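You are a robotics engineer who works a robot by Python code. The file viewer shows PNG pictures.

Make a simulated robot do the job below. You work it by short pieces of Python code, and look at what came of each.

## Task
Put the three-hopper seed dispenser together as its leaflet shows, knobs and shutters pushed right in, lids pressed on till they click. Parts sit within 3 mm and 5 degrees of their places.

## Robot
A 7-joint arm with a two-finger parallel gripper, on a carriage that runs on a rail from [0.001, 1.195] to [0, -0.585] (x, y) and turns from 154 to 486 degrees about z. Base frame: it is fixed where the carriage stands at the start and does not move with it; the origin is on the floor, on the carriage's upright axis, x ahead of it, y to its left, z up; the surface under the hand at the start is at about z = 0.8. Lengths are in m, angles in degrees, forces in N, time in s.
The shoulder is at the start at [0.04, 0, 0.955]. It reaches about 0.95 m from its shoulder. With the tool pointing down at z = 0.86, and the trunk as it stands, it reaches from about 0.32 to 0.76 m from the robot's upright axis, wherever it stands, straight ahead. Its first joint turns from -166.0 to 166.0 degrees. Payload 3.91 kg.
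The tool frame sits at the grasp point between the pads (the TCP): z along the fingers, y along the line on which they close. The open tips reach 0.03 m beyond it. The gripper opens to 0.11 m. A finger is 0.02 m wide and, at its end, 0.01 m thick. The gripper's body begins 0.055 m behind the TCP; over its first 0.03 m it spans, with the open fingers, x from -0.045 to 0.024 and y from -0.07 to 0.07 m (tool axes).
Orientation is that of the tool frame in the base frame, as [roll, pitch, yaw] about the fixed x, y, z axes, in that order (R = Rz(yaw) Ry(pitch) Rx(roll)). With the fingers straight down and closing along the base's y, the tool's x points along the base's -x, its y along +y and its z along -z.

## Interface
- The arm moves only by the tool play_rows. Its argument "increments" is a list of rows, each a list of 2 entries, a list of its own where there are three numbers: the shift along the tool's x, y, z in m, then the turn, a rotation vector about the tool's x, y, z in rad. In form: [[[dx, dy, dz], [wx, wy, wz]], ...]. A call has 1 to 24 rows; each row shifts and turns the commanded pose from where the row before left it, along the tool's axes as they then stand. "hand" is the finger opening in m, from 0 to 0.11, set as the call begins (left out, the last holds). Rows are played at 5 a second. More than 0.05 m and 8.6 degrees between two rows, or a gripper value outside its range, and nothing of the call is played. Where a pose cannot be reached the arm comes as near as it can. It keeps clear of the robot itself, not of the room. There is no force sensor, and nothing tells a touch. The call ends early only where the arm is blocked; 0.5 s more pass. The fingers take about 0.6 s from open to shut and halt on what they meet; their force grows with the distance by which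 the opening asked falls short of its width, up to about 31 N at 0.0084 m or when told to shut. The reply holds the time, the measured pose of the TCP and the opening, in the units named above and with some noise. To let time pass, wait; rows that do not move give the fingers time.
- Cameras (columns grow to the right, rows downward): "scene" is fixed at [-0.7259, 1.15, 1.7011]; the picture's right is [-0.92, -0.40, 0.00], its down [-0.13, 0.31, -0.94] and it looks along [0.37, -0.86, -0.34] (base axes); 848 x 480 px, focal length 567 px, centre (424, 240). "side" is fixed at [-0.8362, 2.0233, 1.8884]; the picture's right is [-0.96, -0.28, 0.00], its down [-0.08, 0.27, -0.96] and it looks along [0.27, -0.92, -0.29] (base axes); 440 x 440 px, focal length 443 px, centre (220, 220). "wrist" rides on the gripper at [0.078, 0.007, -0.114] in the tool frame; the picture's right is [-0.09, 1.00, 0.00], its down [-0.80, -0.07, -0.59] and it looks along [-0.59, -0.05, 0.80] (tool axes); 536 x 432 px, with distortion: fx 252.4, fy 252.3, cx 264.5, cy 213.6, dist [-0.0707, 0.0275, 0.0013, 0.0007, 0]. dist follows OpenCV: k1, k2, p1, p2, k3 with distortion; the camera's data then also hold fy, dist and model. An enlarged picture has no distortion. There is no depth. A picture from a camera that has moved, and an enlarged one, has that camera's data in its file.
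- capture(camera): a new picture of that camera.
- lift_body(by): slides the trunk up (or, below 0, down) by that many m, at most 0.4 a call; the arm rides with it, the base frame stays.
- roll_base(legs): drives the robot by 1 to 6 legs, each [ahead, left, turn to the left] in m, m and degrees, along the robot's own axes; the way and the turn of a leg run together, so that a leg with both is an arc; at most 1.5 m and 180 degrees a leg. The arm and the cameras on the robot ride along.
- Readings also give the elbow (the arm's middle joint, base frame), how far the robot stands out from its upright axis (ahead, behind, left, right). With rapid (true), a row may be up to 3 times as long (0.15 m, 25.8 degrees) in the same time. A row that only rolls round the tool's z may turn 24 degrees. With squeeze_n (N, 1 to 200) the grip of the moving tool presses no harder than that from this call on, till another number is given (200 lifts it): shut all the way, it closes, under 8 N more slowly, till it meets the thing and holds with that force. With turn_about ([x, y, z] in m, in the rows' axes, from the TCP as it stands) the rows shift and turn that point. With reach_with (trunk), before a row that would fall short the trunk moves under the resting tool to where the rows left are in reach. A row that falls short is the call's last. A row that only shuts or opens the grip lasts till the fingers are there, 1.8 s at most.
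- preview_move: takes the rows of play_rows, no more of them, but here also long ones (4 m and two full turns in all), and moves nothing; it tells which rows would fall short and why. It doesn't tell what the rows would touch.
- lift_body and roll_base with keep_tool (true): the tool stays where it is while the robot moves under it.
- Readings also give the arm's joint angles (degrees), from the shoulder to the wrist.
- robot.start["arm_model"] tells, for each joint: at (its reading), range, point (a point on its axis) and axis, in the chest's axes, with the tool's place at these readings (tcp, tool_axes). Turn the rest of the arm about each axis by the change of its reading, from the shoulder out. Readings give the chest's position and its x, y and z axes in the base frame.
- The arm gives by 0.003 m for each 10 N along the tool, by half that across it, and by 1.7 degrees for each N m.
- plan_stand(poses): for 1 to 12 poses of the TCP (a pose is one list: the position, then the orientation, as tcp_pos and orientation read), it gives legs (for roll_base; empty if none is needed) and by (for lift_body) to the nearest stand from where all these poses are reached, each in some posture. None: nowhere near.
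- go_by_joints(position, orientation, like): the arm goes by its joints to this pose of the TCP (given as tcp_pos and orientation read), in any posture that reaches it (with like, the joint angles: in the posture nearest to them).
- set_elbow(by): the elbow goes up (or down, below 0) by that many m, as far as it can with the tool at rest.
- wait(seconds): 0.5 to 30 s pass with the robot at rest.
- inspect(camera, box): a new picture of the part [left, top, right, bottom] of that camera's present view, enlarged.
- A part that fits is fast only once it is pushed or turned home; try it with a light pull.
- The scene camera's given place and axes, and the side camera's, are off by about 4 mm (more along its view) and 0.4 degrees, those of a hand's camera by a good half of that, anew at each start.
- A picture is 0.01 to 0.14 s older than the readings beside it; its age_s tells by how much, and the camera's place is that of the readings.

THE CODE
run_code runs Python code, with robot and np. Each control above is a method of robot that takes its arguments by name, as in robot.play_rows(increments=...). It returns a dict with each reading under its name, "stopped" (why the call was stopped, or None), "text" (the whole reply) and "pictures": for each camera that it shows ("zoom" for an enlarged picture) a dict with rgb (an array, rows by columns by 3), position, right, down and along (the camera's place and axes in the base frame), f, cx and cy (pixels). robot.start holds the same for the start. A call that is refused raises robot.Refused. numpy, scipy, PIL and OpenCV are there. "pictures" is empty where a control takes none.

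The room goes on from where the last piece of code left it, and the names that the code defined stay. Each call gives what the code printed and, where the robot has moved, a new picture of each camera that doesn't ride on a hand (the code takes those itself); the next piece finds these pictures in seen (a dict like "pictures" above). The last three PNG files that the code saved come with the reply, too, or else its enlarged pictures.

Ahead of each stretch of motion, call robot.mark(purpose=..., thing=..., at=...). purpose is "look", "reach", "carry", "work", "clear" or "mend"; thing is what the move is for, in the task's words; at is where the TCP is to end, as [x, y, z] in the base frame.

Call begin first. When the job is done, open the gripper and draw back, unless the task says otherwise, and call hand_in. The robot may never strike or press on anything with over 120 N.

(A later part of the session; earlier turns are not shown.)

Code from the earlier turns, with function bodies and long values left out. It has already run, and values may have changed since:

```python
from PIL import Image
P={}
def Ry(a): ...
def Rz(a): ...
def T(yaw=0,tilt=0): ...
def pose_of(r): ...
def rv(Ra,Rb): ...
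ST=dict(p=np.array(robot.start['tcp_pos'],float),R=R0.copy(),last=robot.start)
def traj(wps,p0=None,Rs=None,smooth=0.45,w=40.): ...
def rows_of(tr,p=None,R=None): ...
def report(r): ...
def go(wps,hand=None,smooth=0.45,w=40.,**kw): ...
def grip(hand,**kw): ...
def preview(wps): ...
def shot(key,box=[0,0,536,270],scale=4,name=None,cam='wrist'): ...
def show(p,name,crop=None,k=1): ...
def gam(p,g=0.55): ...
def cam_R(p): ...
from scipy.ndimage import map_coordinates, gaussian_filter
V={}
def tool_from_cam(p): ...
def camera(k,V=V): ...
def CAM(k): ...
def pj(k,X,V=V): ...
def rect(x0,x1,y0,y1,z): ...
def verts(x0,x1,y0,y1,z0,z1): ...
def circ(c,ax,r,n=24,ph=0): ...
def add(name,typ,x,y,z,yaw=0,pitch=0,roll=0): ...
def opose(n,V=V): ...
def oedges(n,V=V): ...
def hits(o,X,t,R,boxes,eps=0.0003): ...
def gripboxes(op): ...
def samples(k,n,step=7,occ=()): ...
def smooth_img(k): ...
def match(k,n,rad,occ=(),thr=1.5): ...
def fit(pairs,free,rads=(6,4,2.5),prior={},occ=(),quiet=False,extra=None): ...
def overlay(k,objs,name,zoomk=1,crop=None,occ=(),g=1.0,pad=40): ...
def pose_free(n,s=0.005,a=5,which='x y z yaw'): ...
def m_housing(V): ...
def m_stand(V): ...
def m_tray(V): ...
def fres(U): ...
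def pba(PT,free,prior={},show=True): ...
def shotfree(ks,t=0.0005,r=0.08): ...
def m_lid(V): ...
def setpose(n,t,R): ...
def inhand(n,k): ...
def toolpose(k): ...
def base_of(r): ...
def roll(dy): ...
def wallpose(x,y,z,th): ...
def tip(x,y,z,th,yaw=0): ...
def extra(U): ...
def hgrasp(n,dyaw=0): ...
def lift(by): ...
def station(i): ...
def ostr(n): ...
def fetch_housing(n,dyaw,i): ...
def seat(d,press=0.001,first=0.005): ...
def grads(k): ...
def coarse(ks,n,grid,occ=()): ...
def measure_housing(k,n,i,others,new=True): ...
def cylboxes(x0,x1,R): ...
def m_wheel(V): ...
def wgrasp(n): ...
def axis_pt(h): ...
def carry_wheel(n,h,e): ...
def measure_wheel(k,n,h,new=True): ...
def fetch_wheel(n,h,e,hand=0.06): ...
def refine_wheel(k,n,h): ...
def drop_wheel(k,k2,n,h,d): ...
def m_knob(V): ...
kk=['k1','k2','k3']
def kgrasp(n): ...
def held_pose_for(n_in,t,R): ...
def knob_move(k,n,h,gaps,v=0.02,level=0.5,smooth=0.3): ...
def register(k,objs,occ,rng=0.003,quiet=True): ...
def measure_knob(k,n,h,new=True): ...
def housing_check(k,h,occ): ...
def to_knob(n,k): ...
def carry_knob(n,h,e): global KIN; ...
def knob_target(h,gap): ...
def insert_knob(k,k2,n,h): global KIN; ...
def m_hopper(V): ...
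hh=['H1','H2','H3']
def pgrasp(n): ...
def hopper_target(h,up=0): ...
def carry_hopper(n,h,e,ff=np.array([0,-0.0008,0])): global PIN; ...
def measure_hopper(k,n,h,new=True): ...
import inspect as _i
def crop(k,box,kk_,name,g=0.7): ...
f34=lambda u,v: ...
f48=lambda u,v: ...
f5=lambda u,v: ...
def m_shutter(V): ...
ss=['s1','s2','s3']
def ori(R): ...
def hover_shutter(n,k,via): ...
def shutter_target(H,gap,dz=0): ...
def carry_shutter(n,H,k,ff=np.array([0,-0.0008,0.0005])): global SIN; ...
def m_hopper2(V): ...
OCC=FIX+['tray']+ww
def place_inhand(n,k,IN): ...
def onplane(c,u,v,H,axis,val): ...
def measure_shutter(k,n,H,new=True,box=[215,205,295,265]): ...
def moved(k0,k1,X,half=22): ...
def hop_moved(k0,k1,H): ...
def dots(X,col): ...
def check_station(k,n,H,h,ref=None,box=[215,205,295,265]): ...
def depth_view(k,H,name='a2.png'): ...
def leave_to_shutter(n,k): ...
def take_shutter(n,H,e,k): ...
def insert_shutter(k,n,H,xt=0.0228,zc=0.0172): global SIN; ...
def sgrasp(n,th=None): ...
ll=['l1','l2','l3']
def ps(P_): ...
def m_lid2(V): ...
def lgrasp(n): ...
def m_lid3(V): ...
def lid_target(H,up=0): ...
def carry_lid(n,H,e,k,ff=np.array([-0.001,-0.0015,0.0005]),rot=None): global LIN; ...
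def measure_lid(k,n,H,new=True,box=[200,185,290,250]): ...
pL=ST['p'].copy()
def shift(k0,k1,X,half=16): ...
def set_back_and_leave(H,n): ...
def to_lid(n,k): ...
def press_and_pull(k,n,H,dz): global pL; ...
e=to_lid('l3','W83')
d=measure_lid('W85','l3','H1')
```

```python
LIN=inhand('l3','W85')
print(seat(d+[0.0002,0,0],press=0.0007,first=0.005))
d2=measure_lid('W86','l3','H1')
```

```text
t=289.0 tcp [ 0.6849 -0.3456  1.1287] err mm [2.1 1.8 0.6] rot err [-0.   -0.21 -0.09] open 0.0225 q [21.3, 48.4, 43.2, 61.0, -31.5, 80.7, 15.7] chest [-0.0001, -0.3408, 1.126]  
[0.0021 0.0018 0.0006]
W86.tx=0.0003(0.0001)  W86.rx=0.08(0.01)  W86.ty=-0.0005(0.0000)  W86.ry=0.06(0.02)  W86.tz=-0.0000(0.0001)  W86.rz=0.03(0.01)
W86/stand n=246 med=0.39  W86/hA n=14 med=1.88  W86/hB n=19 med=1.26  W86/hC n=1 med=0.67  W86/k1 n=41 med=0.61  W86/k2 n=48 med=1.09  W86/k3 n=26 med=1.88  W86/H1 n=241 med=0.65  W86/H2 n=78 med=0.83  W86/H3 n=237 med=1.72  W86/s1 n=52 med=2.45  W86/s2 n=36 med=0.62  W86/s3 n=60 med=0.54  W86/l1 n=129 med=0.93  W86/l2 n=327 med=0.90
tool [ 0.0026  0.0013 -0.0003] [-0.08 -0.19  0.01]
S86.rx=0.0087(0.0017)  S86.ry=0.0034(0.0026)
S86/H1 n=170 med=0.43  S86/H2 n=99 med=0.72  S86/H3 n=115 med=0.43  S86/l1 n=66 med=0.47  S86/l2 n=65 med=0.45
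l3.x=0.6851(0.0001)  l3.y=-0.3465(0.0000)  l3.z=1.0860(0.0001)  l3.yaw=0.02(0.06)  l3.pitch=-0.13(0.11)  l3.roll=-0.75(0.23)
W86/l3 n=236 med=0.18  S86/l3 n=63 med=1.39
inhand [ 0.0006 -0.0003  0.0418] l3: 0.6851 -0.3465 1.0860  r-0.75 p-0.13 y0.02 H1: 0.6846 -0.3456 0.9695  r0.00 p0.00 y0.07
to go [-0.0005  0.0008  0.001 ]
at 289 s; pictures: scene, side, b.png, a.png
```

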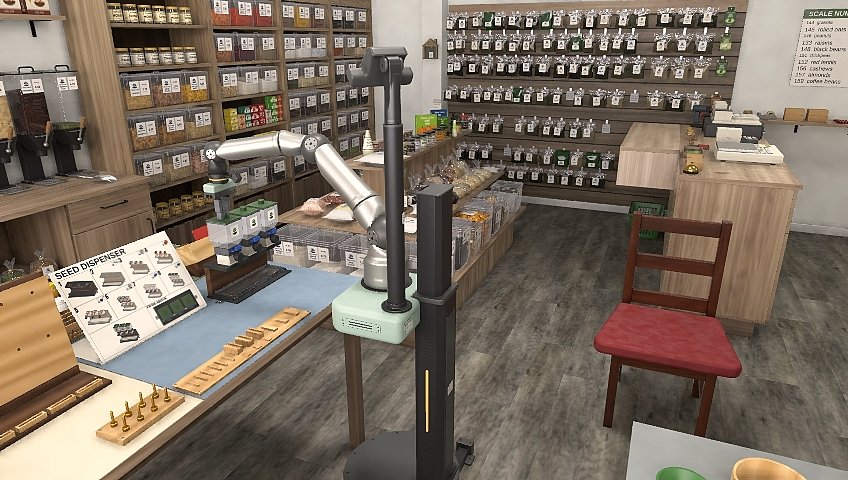

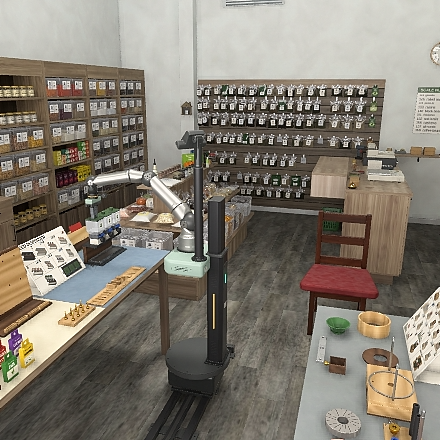

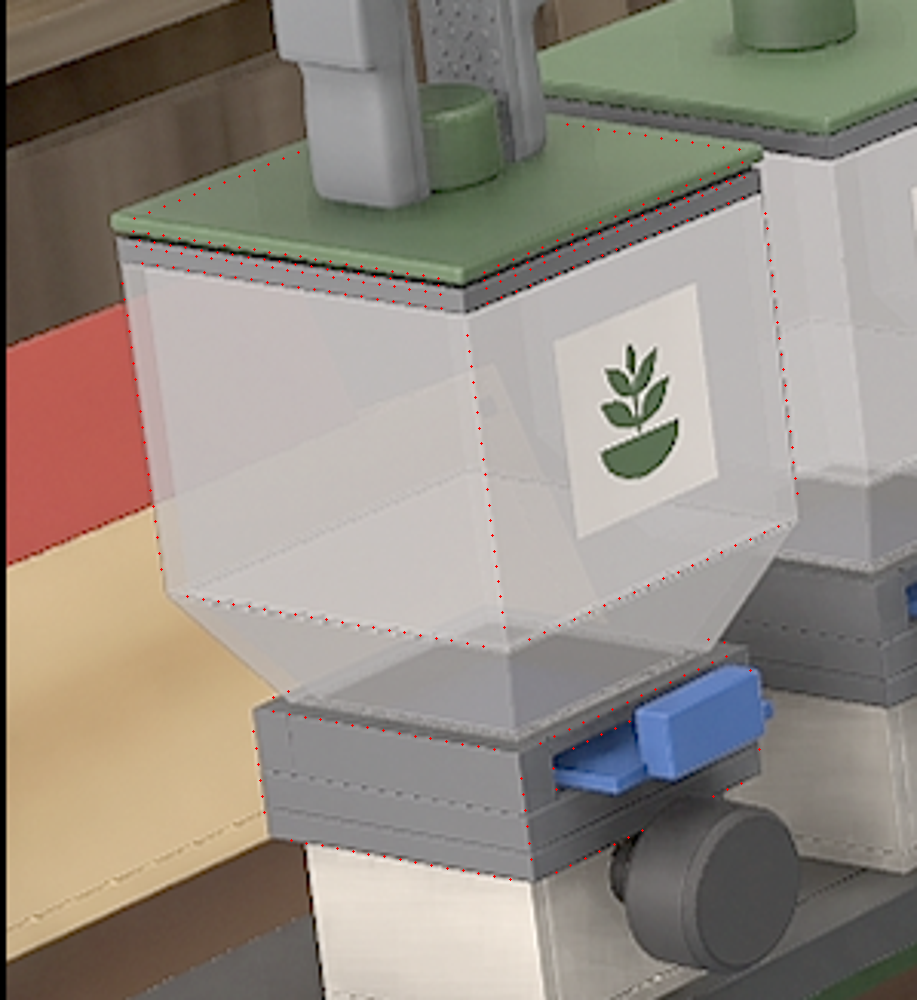

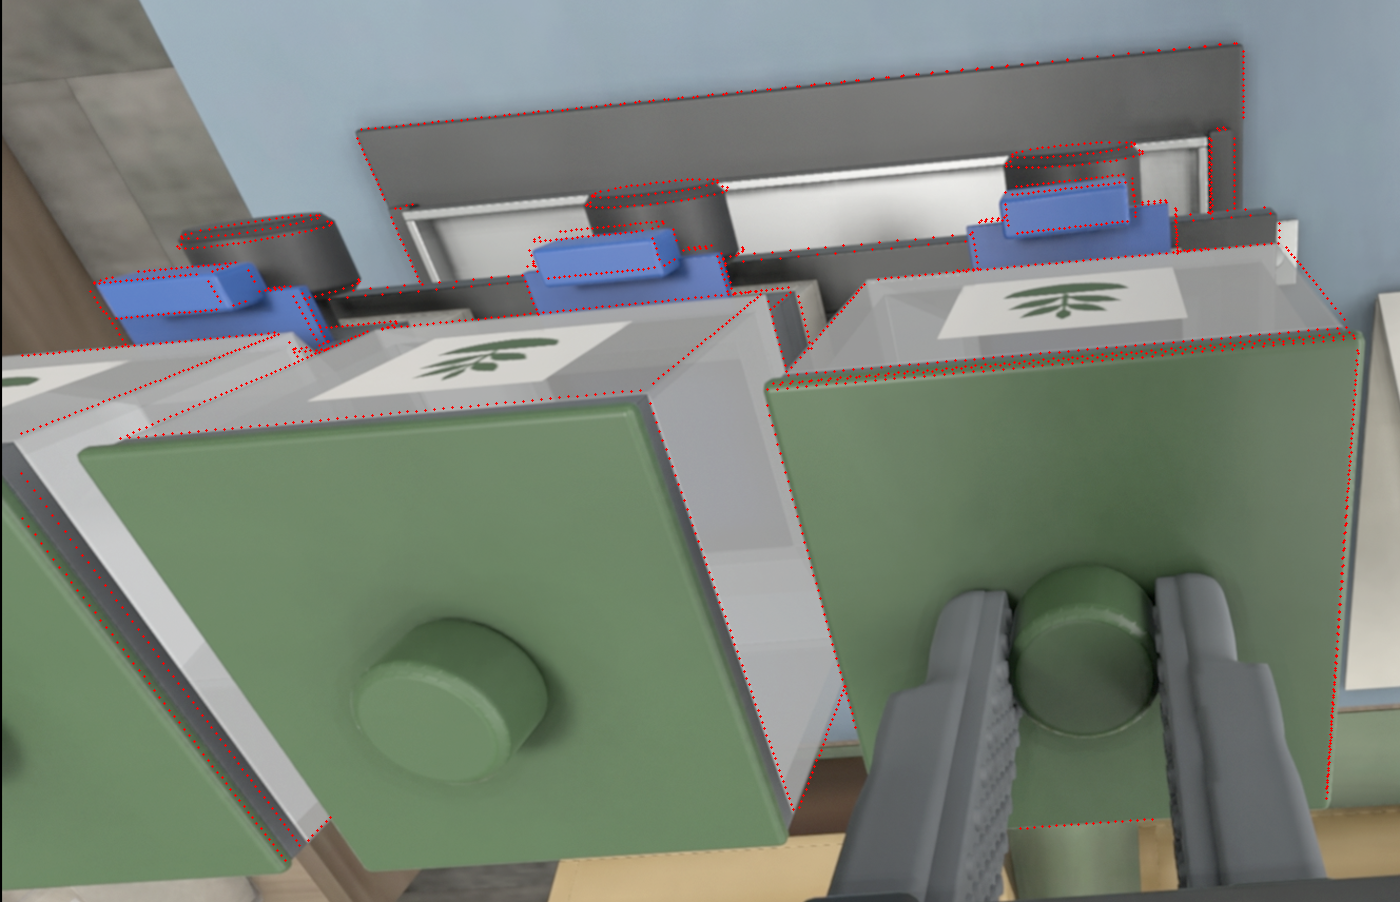

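```python
pL=ST['p']+[0,0,-0.001];t=opose('H1')[0]
robot.mark(purpose='work',thing='lid',at=(pL-[0,0,0.008]).tolist())
go([(pL+[0,0,-0.008],None,0.015)],smooth=0.2)
shot('S87',[200,185,290,250],6,cam='scene')
X_=[t+[-0.042,0,0.085],t+[0,0,0.138],t+[-0.033,0.033,0.012],t+[-0.056,0,-0.012]]
print('label, lid knob, collar, knob',shift('S86','S87',X_))
crop('S87',(20,110,400,280),3.8,'a1.png',g=0.6)
```

```text
t=289.9 tcp [ 0.6858 -0.3446  1.1268] err mm [3.  2.8 7.7] rot err [ 0.1  -0.41  0.01] open 0.0225 q [21.3, 48.4, 43.1, 61.2, -31.5, 80.3, 15.7] chest [-0.0004, -0.3411, 1.1246]  
label, lid knob, collar, knob [(0.47, 0.28, 0.967), (0.58, 1.03, 0.913), (0.19, 0.16, 0.984), (0.04, 0.08, 0.997)]
at 290 s; pictures: scene, side, a1.png
```

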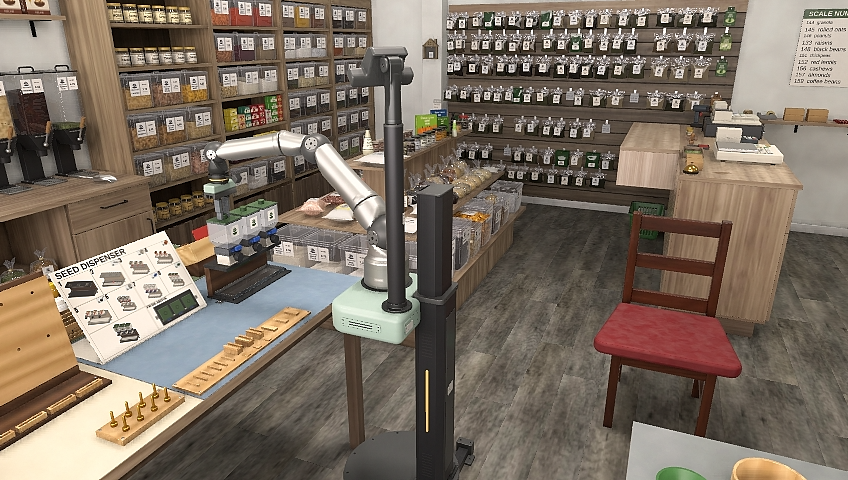

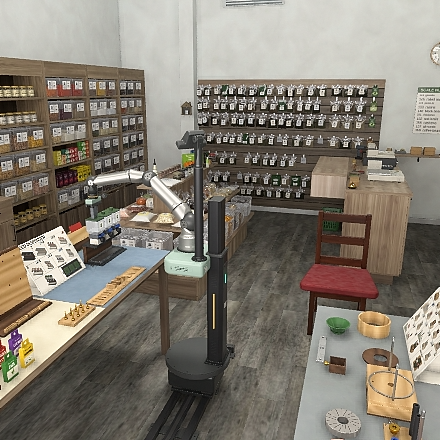

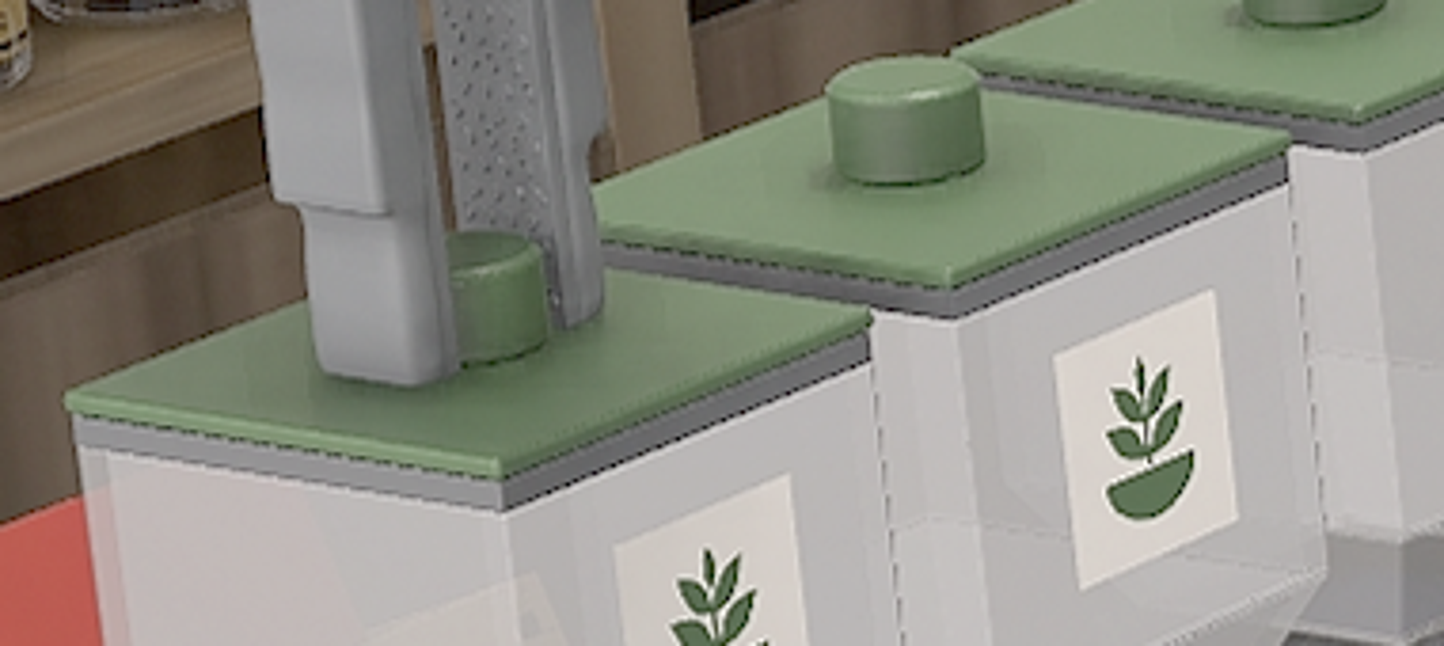

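```python
robot.mark(purpose='work',thing='lid',at=(pL+[0,0,0.005]).tolist())
go([(pL+[0,0,0.001],None,0.02),(pL+[0,0,0.005],None,0.008)],smooth=0.2)
shot('S88',[200,185,290,250],6,cam='scene')
print('label, lid knob, collar, knob',shift('S87','S88',X_))
crop('S88',(20,60,550,480),2.3,'a1.png',g=0.6)
```

```text
t=291.5 tcp [ 0.6849 -0.3465  1.1297] err mm [ 2.1  0.9 -2.4] rot err [-0.   -0.21 -0.09] open 0.0225 q [21.2, 48.3, 43.0, 60.8, -31.2, 80.9, 15.5] chest [-0.0001, -0.3401, 1.1249]  
label, lid knob, collar, knob [(-0.33, -2.36, 0.954), (-0.61, -2.14, 0.879), (-0.09, -2.36, 0.986), (0.64, -0.14, 0.983)]
at 291 s; pictures: scene, side, a1.png
```

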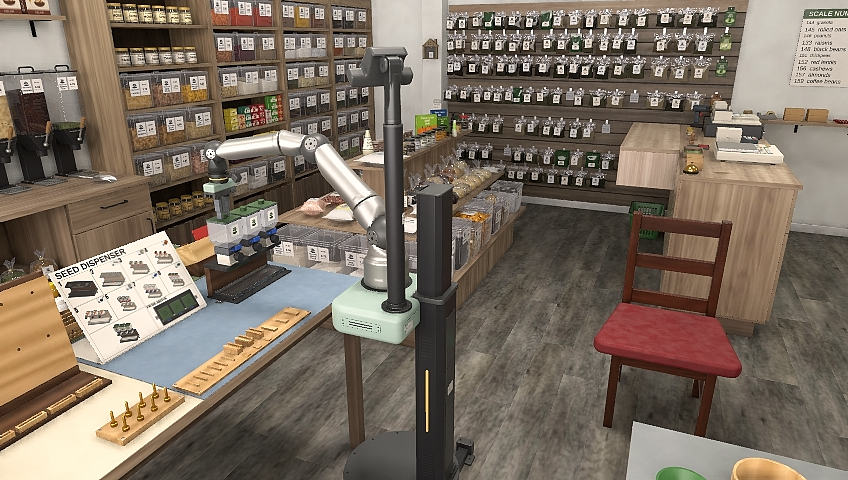

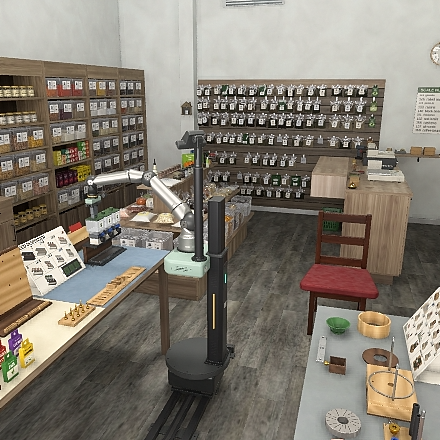

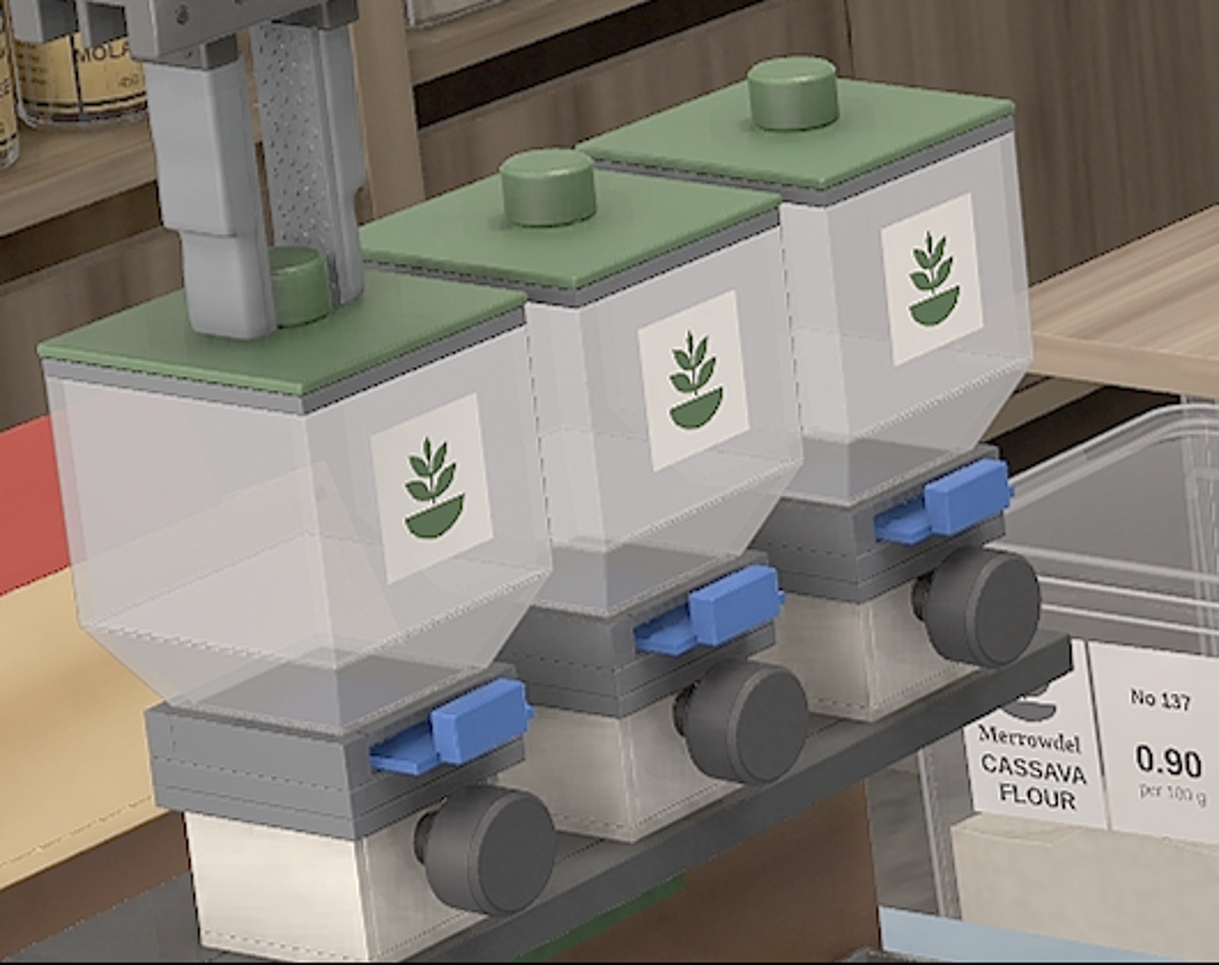

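```python
set_back_and_leave('H1','l3')
p0=ST['p'].copy();end=np.array([0.55,-0.39,1.16])
robot.mark(purpose='clear',thing='seed dispenser',at=end.tolist())
go([(p0+[0,0,0.028],None,0.08),(p0+[-0.04,-0.008,0.034],None,0.14),(end,T(0),0.16)],hand=0.06)
shot('W89',[0,20,536,260],4);shot('S89',[195,190,305,300],6,cam='scene')
Image.fromarray(gam(P['W89'],0.7)).resize((1700,int(1700*955/2109))).save('a1.png')
print(P['S89']['rgb'].shape)
crop('S89',(0,0,700,650),1.8,'a2.png',g=0.6)
shot('D89',[70,190,150,280],6,'a3.png',cam='side')
```

```text
t=292.3 tcp [ 0.6836 -0.3459  1.1265] err mm [0.8 1.5 0.6] rot err [-0.   -0.21 -0.09] open 0.0225 q [21.3, 48.3, 42.9, 61.2, -31.2, 80.4, 15.6] chest [-0.0003, -0.3401, 1.125]  
t=292.9 tcp [ 0.6837 -0.3459  1.1264] err mm [0.9 1.5 0.5] rot err [ 0.1  -0.21 -0.09] open 0.0394 q [21.3, 48.3, 42.9, 61.2, -31.1, 80.4, 15.5] chest [-0.0004, -0.3401, 1.1249]  
t=295.2 tcp [ 0.551  -0.388   1.1591] err mm [ 1.   2.  -0.9] rot err [ 0.  -0.6  0.3] open 0.0593 q [42.7, 27.3, 50.9, 93.1, -22.3, 69.8, 12.4] chest [-0.0001, -0.3401, 1.1251]  
(659, 848, 3)
at 295 s; pictures: scene, side, a1.png, a2.png, a3.png
```

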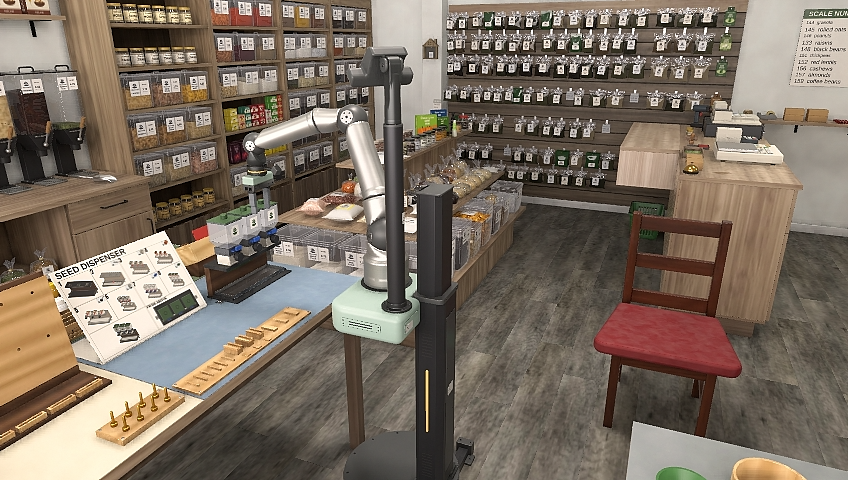

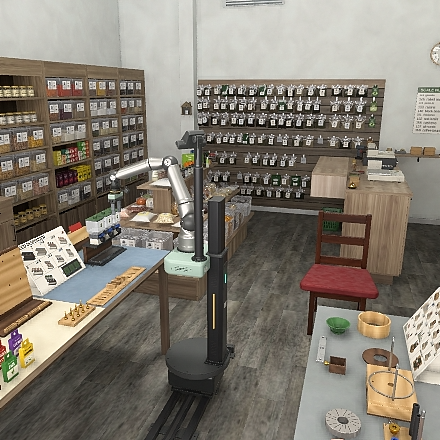

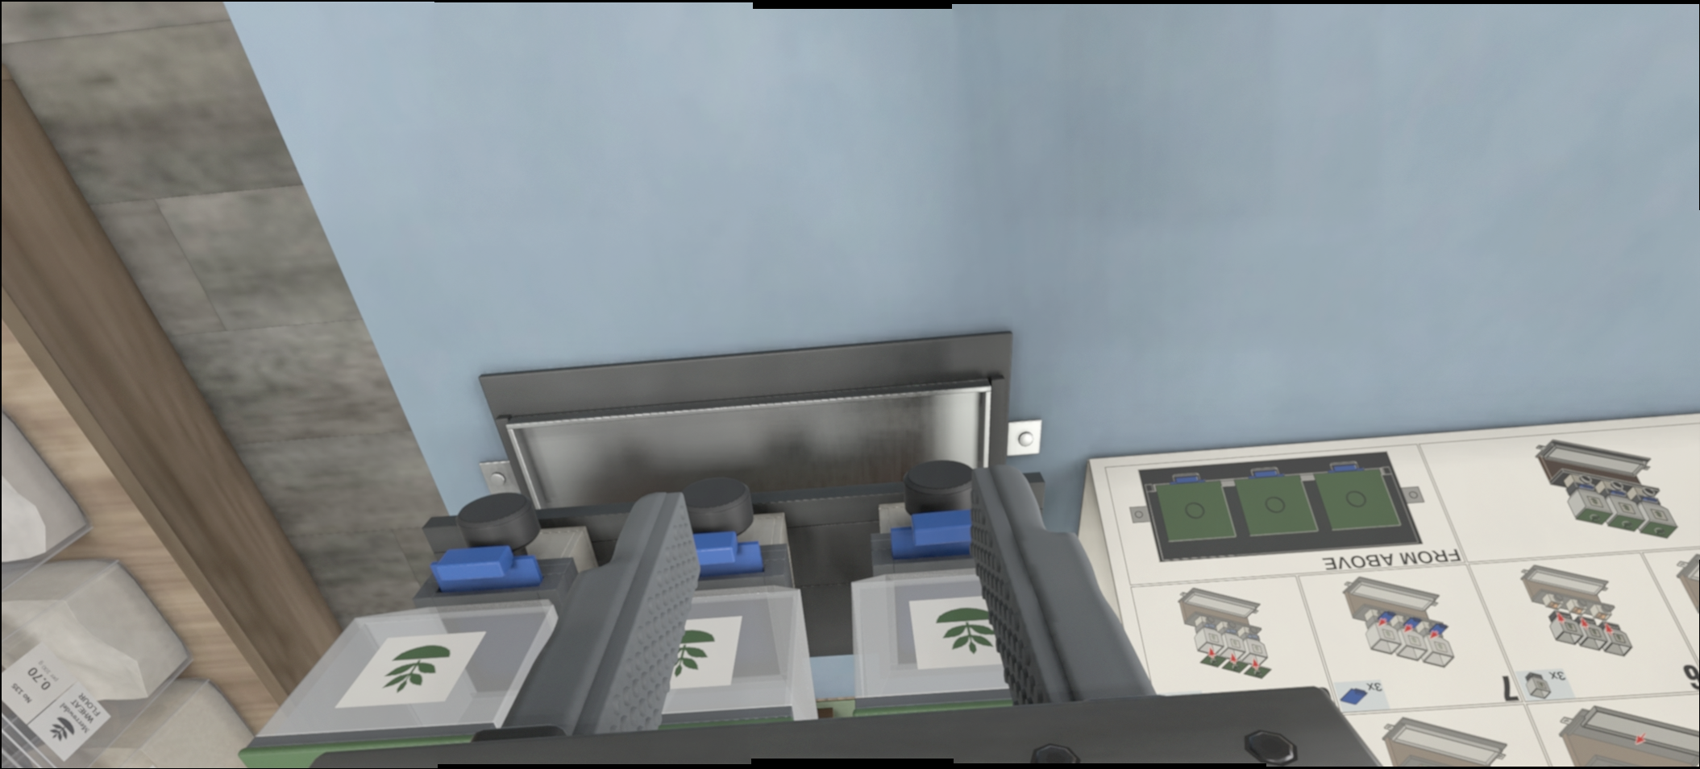

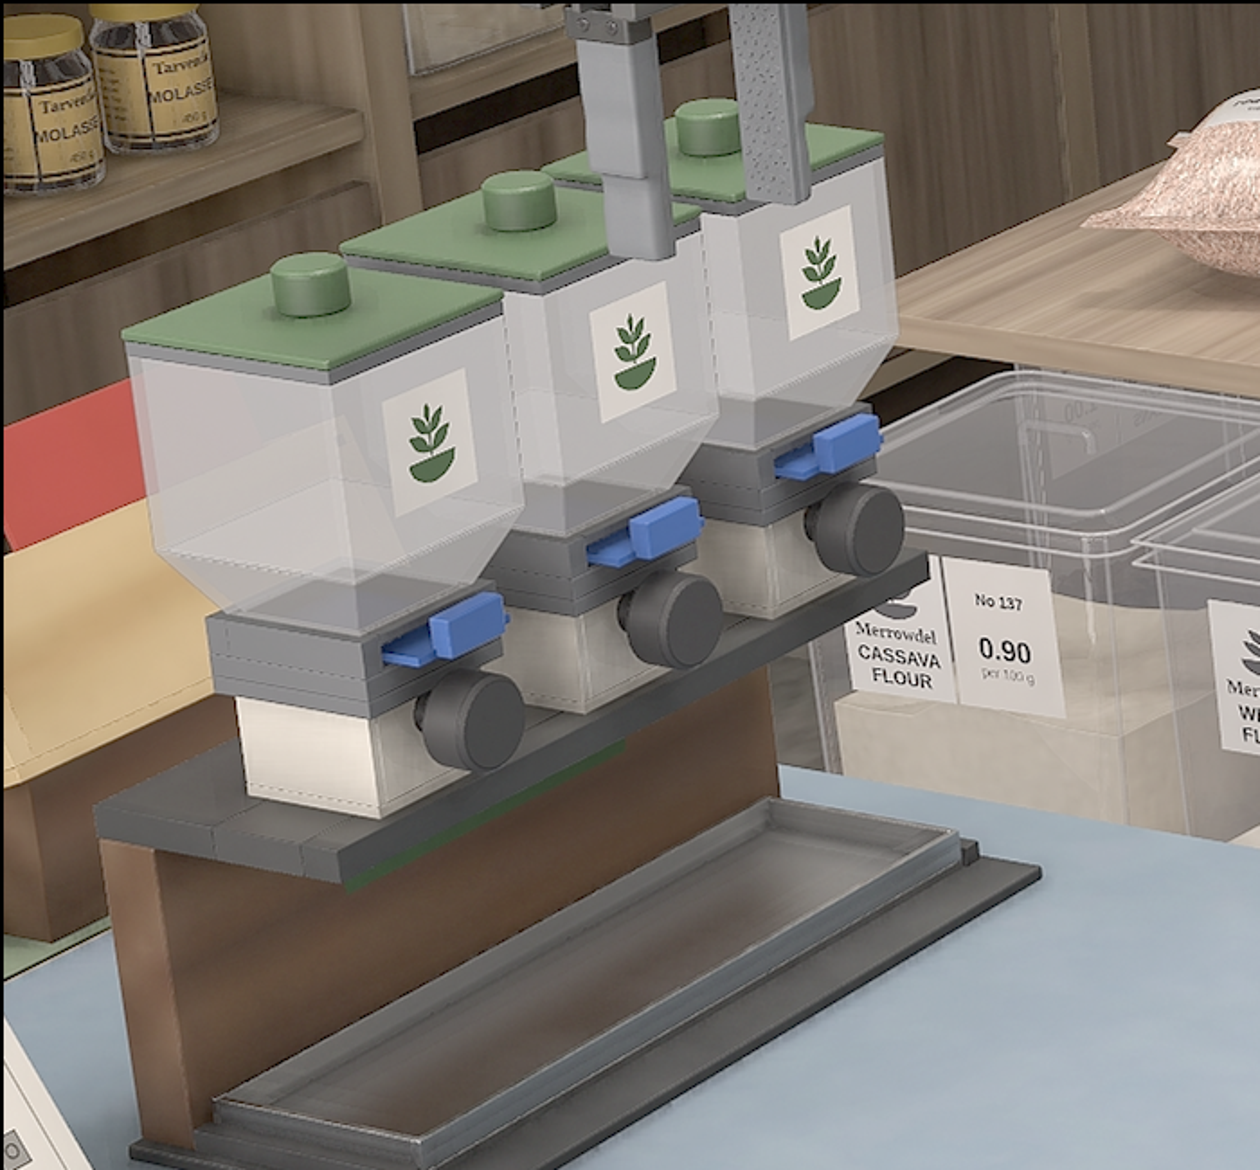

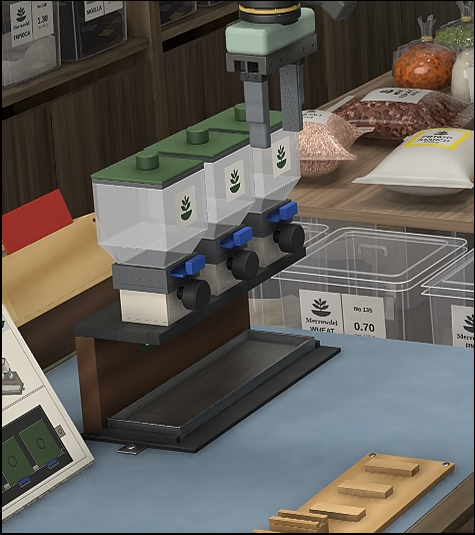

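```python
shot('W89z',[120,110,360,260],6)
occ=OCC+ss+ll
register('W89z',['stand','tray'],occ)
P['S89']['tcp'],P['S89']['Rt']=toolpose('W89z')
f={'S89.rx':0.03,'S89.ry':0.03}
fit([('S89',q) for q in ['stand','tray']],f,prior={a:0. for a in f},rads=(3,2.5),occ=occ)
for i,(h,kn,H,s_,l) in enumerate([('hC','k1','H1','s1','l3'),('hB','k2','H3','s2','l2'),('hA','k3','H2','s3','l1')]):
    for n in (h,kn,H,s_,l):
        fr=pose_free(n,0.001,0.3,'x y z')
        if n in (H,): fr.update(pose_free(n,0.001,0.5,'yaw pitch roll'))
        if n==l: fr[n+'.y']=0.0003
        try: fit([('W89z',n),('S89',n)],fr,rads=(4,3,2.5),occ=occ,quiet=True)
        except Exception as ex: print(n,'ERR',ex)
        print(n,((opose(n)[0]-station(i))*1000).round(1),[round(V[n+'.'+a],1) for a in ('roll','pitch','yaw')])
    print('  knob shoulder from housing middle',((opose(kn)[0]-axis_pt(h))*1000).round(1),' shutter in hopper',((opose(s_)[0]-opose(H)[0])*1000).round(1))
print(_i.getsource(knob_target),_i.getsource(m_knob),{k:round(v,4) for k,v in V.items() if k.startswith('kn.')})
overlay('W89z',['stand','tray','hA','hB','hC']+kk+hh+ss,'a1.png',zoomk=None,occ=occ,g=0.6)
overlay('S89',['stand','tray','hA','hB','hC']+kk+hh+ss+ll,'a2.png',zoomk=None,occ=occ,g=0.6)
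shot('W89l',[345,150,465,210],6);crop('W89l',(0,0,P['W89l']['rgb'].shape[1],P['W89l']['rgb'].shape[0]),2.3,'a3.png',g=0.8)
```

```text
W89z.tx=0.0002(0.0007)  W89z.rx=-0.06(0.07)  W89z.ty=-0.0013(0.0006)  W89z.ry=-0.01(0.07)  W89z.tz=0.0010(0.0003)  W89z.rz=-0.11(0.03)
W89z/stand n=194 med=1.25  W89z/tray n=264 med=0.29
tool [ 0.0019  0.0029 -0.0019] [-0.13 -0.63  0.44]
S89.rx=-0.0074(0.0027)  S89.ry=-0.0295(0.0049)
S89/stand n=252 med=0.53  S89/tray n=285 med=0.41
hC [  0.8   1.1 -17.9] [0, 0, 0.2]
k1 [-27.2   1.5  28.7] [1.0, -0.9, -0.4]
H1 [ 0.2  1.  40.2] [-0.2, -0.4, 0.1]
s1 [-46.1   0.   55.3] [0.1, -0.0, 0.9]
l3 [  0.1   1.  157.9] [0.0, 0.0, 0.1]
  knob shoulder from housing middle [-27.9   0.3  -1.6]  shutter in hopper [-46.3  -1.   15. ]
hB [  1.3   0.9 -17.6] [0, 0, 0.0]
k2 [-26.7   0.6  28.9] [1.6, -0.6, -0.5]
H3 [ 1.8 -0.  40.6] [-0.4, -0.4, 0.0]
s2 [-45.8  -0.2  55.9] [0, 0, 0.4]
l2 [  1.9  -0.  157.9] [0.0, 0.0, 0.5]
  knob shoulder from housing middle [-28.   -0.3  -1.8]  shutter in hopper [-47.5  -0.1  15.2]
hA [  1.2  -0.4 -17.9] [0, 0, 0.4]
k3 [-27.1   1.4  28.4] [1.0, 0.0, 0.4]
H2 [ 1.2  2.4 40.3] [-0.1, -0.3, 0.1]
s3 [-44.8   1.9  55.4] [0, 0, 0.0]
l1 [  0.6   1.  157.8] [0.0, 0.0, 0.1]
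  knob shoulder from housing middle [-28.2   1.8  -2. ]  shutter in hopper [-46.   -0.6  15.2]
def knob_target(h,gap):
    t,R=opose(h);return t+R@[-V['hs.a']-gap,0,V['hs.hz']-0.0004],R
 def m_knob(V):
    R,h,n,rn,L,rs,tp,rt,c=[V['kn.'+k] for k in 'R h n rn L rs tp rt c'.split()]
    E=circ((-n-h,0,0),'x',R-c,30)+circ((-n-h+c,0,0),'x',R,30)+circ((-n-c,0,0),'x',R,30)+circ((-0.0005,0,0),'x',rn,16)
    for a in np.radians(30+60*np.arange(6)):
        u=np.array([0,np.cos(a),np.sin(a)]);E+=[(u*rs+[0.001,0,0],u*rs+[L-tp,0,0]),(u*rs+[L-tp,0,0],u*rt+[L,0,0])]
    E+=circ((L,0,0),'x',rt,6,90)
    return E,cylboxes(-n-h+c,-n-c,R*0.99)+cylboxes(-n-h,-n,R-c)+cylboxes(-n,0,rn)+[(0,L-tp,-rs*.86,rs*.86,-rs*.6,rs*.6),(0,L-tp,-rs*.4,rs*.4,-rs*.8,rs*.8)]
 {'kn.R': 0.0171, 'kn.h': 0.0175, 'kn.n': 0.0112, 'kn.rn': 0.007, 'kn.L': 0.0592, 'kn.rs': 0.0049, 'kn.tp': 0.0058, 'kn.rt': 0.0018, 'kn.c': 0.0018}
at 295 s; pictures: a1.png, a2.png, a3.png
```

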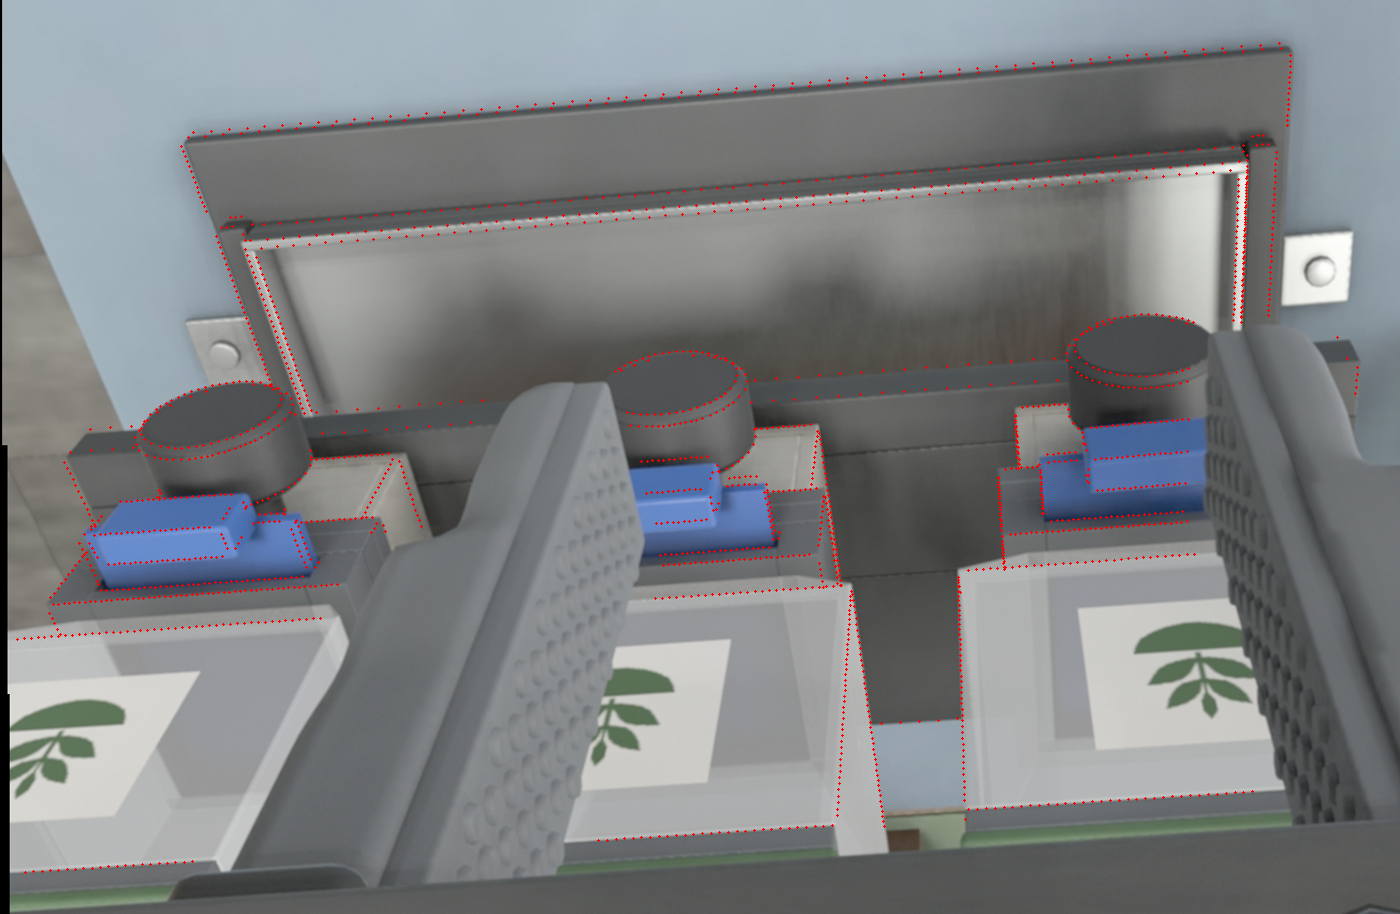

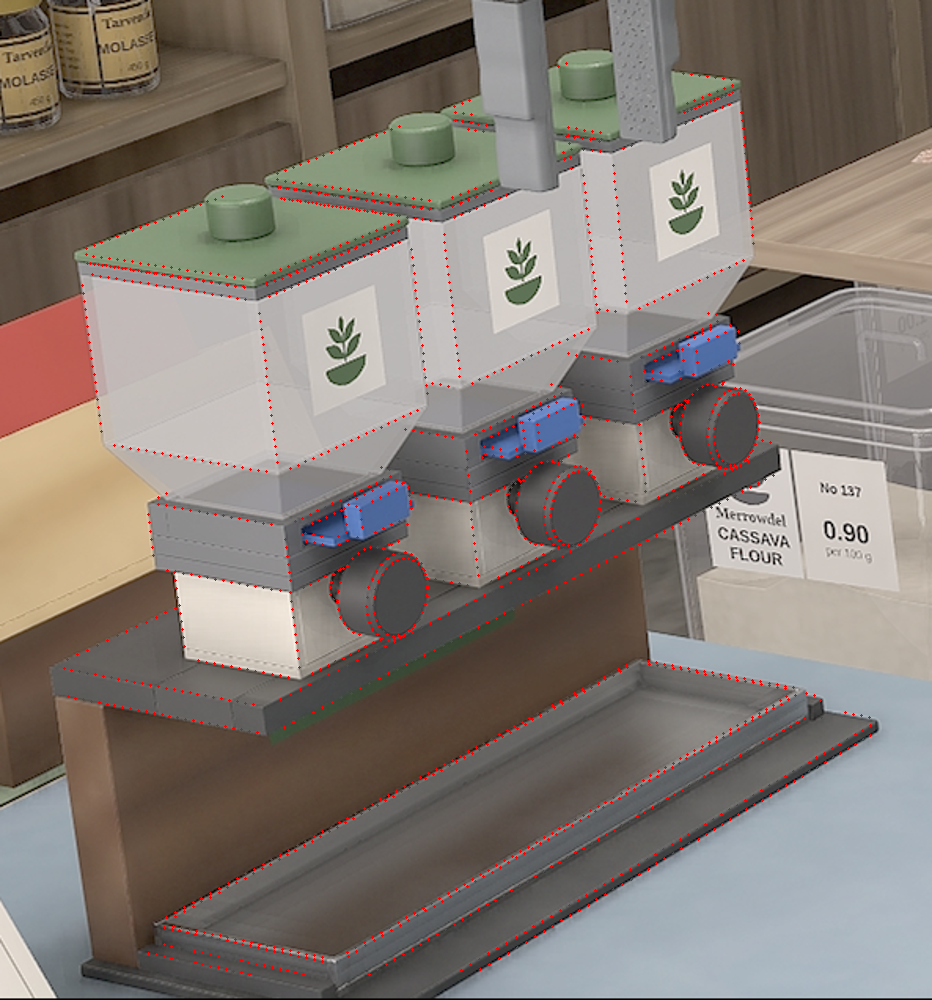

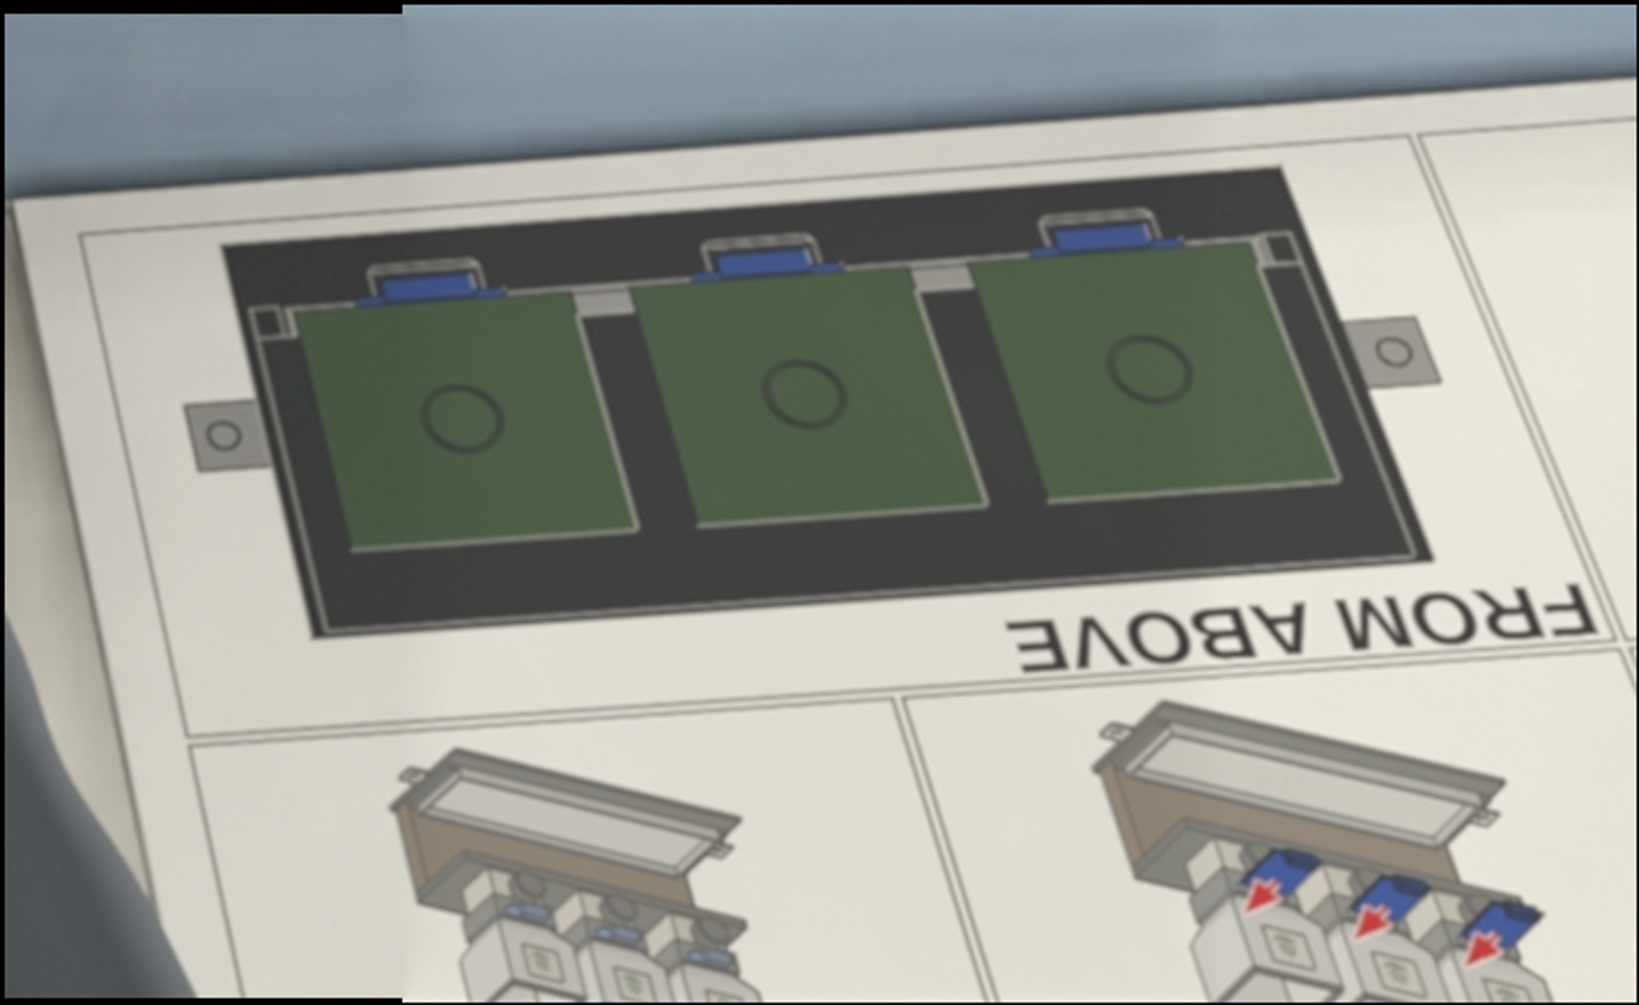

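```python
for H,x,y,yw in (('H3',0.6853,-0.4508,0.5),('H1',0.6846,-0.3456,0.07)):
    setpose(H,np.array([x,y,0.9695]),Rz(yw))
def gap_from_above(k,H):
    th,Rh=opose(H);im=P[k]['rgb'].astype(float);out=[]
    o=Rh.T@(camera(k)[0]-th)
    for yy in (0.004,0.008,0.012,0.016):
        xs=np.arange(0.015,0.034,0.00005);uv=pj(k,[th+Rh@[x,yy,0.0181] for x in xs])
        pr=np.stack([map_coordinates(gaussian_filter(im[:,:,ch],(0.3,1.5)),[uv[:,1],uv[:,0]],order=3) for ch in range(3)],1)
        b=pr[:,2]-pr[:,0];i=np.argmin(np.gradient(b));gl=np.gradient(pr.sum(1));j=i+20+np.argmax(gl[i+20:i+110])
        xw=o[0]+(xs[j]-o[0])*(o[2]-0.025)/(o[2]-0.0181)
        out.append((round(xs[i]*1000,2),round(xw*1000,2),round((xw-xs[i])*1000,2)))
    print(k,H,'tip, wall, gap mm',np.array(out).mean(0).round(2),np.array(out)[:,2])
for k in ('W73','W74','W75'): gap_from_above(k,'H3')
for k in ('W80','W81','W82'): gap_from_above(k,'H1')
for H in hh:
    t=opose(H)[0] if H!='H2' else np.array([0.6848,-0.5538,0.9695])
    print(H,'handle, collar corner, seam',moved('S73','S89',[t+[-0.05,0.008,0.024],t+[-0.033,0.033,0.018],t+[-0.033,0.033,0.008]],9))
u=pj('W74',[opose('H3')[0]+[0.02,0.01,0.018]])[0].astype(int);crop('W74',(u[0]-110,u[1]-60,u[0]+110,u[1]+50),6,'a1.png',g=0.6)
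u=pj('W81',[opose('H1')[0]+[0.02,0.01,0.018]])[0].astype(int);crop('W81',(u[0]-110,u[1]-60,u[0]+110,u[1]+50),6,'a2.png',g=0.6)
crop('S89',(190,210,520,390),4.5,'a3.png',g=0.55)
```

```text
W73 H3 tip, wall, gap mm [24.21 24.1  -0.11] [-0.02 -0.17 -0.17 -0.07]
W74 H3 tip, wall, gap mm [24.28 24.14 -0.14] [-0.15 -0.15 -0.15 -0.1 ]
W75 H3 tip, wall, gap mm [24.29 24.12 -0.16] [-0.09 -0.24 -0.19 -0.14]
W80 H1 tip, wall, gap mm [23.45 24.11  0.66] [0.57 0.62 0.67 0.77]
W81 H1 tip, wall, gap mm [23.44 24.08  0.64] [0.55 0.55 0.6  0.85]
W82 H1 tip, wall, gap mm [23.45 24.03  0.58] [0.42 0.72 0.57 0.62]
H1 handle, collar corner, seam [(1.3, -0.0, 0.948), (10.73, -4.22, 0.999), (1.12, 0.41, 0.942)]
H2 handle, collar corner, seam [(-0.28, 0.32, 0.965), (-1.68, 1.17, 0.987), (-0.74, 0.21, 0.975)]
H3 handle, collar corner, seam [(-0.03, -0.19, 0.939), (11.38, -4.83, 0), (-0.05, -0.34, 0.96)]
at 295 s; pictures: a1.png, a2.png, a3.png
```

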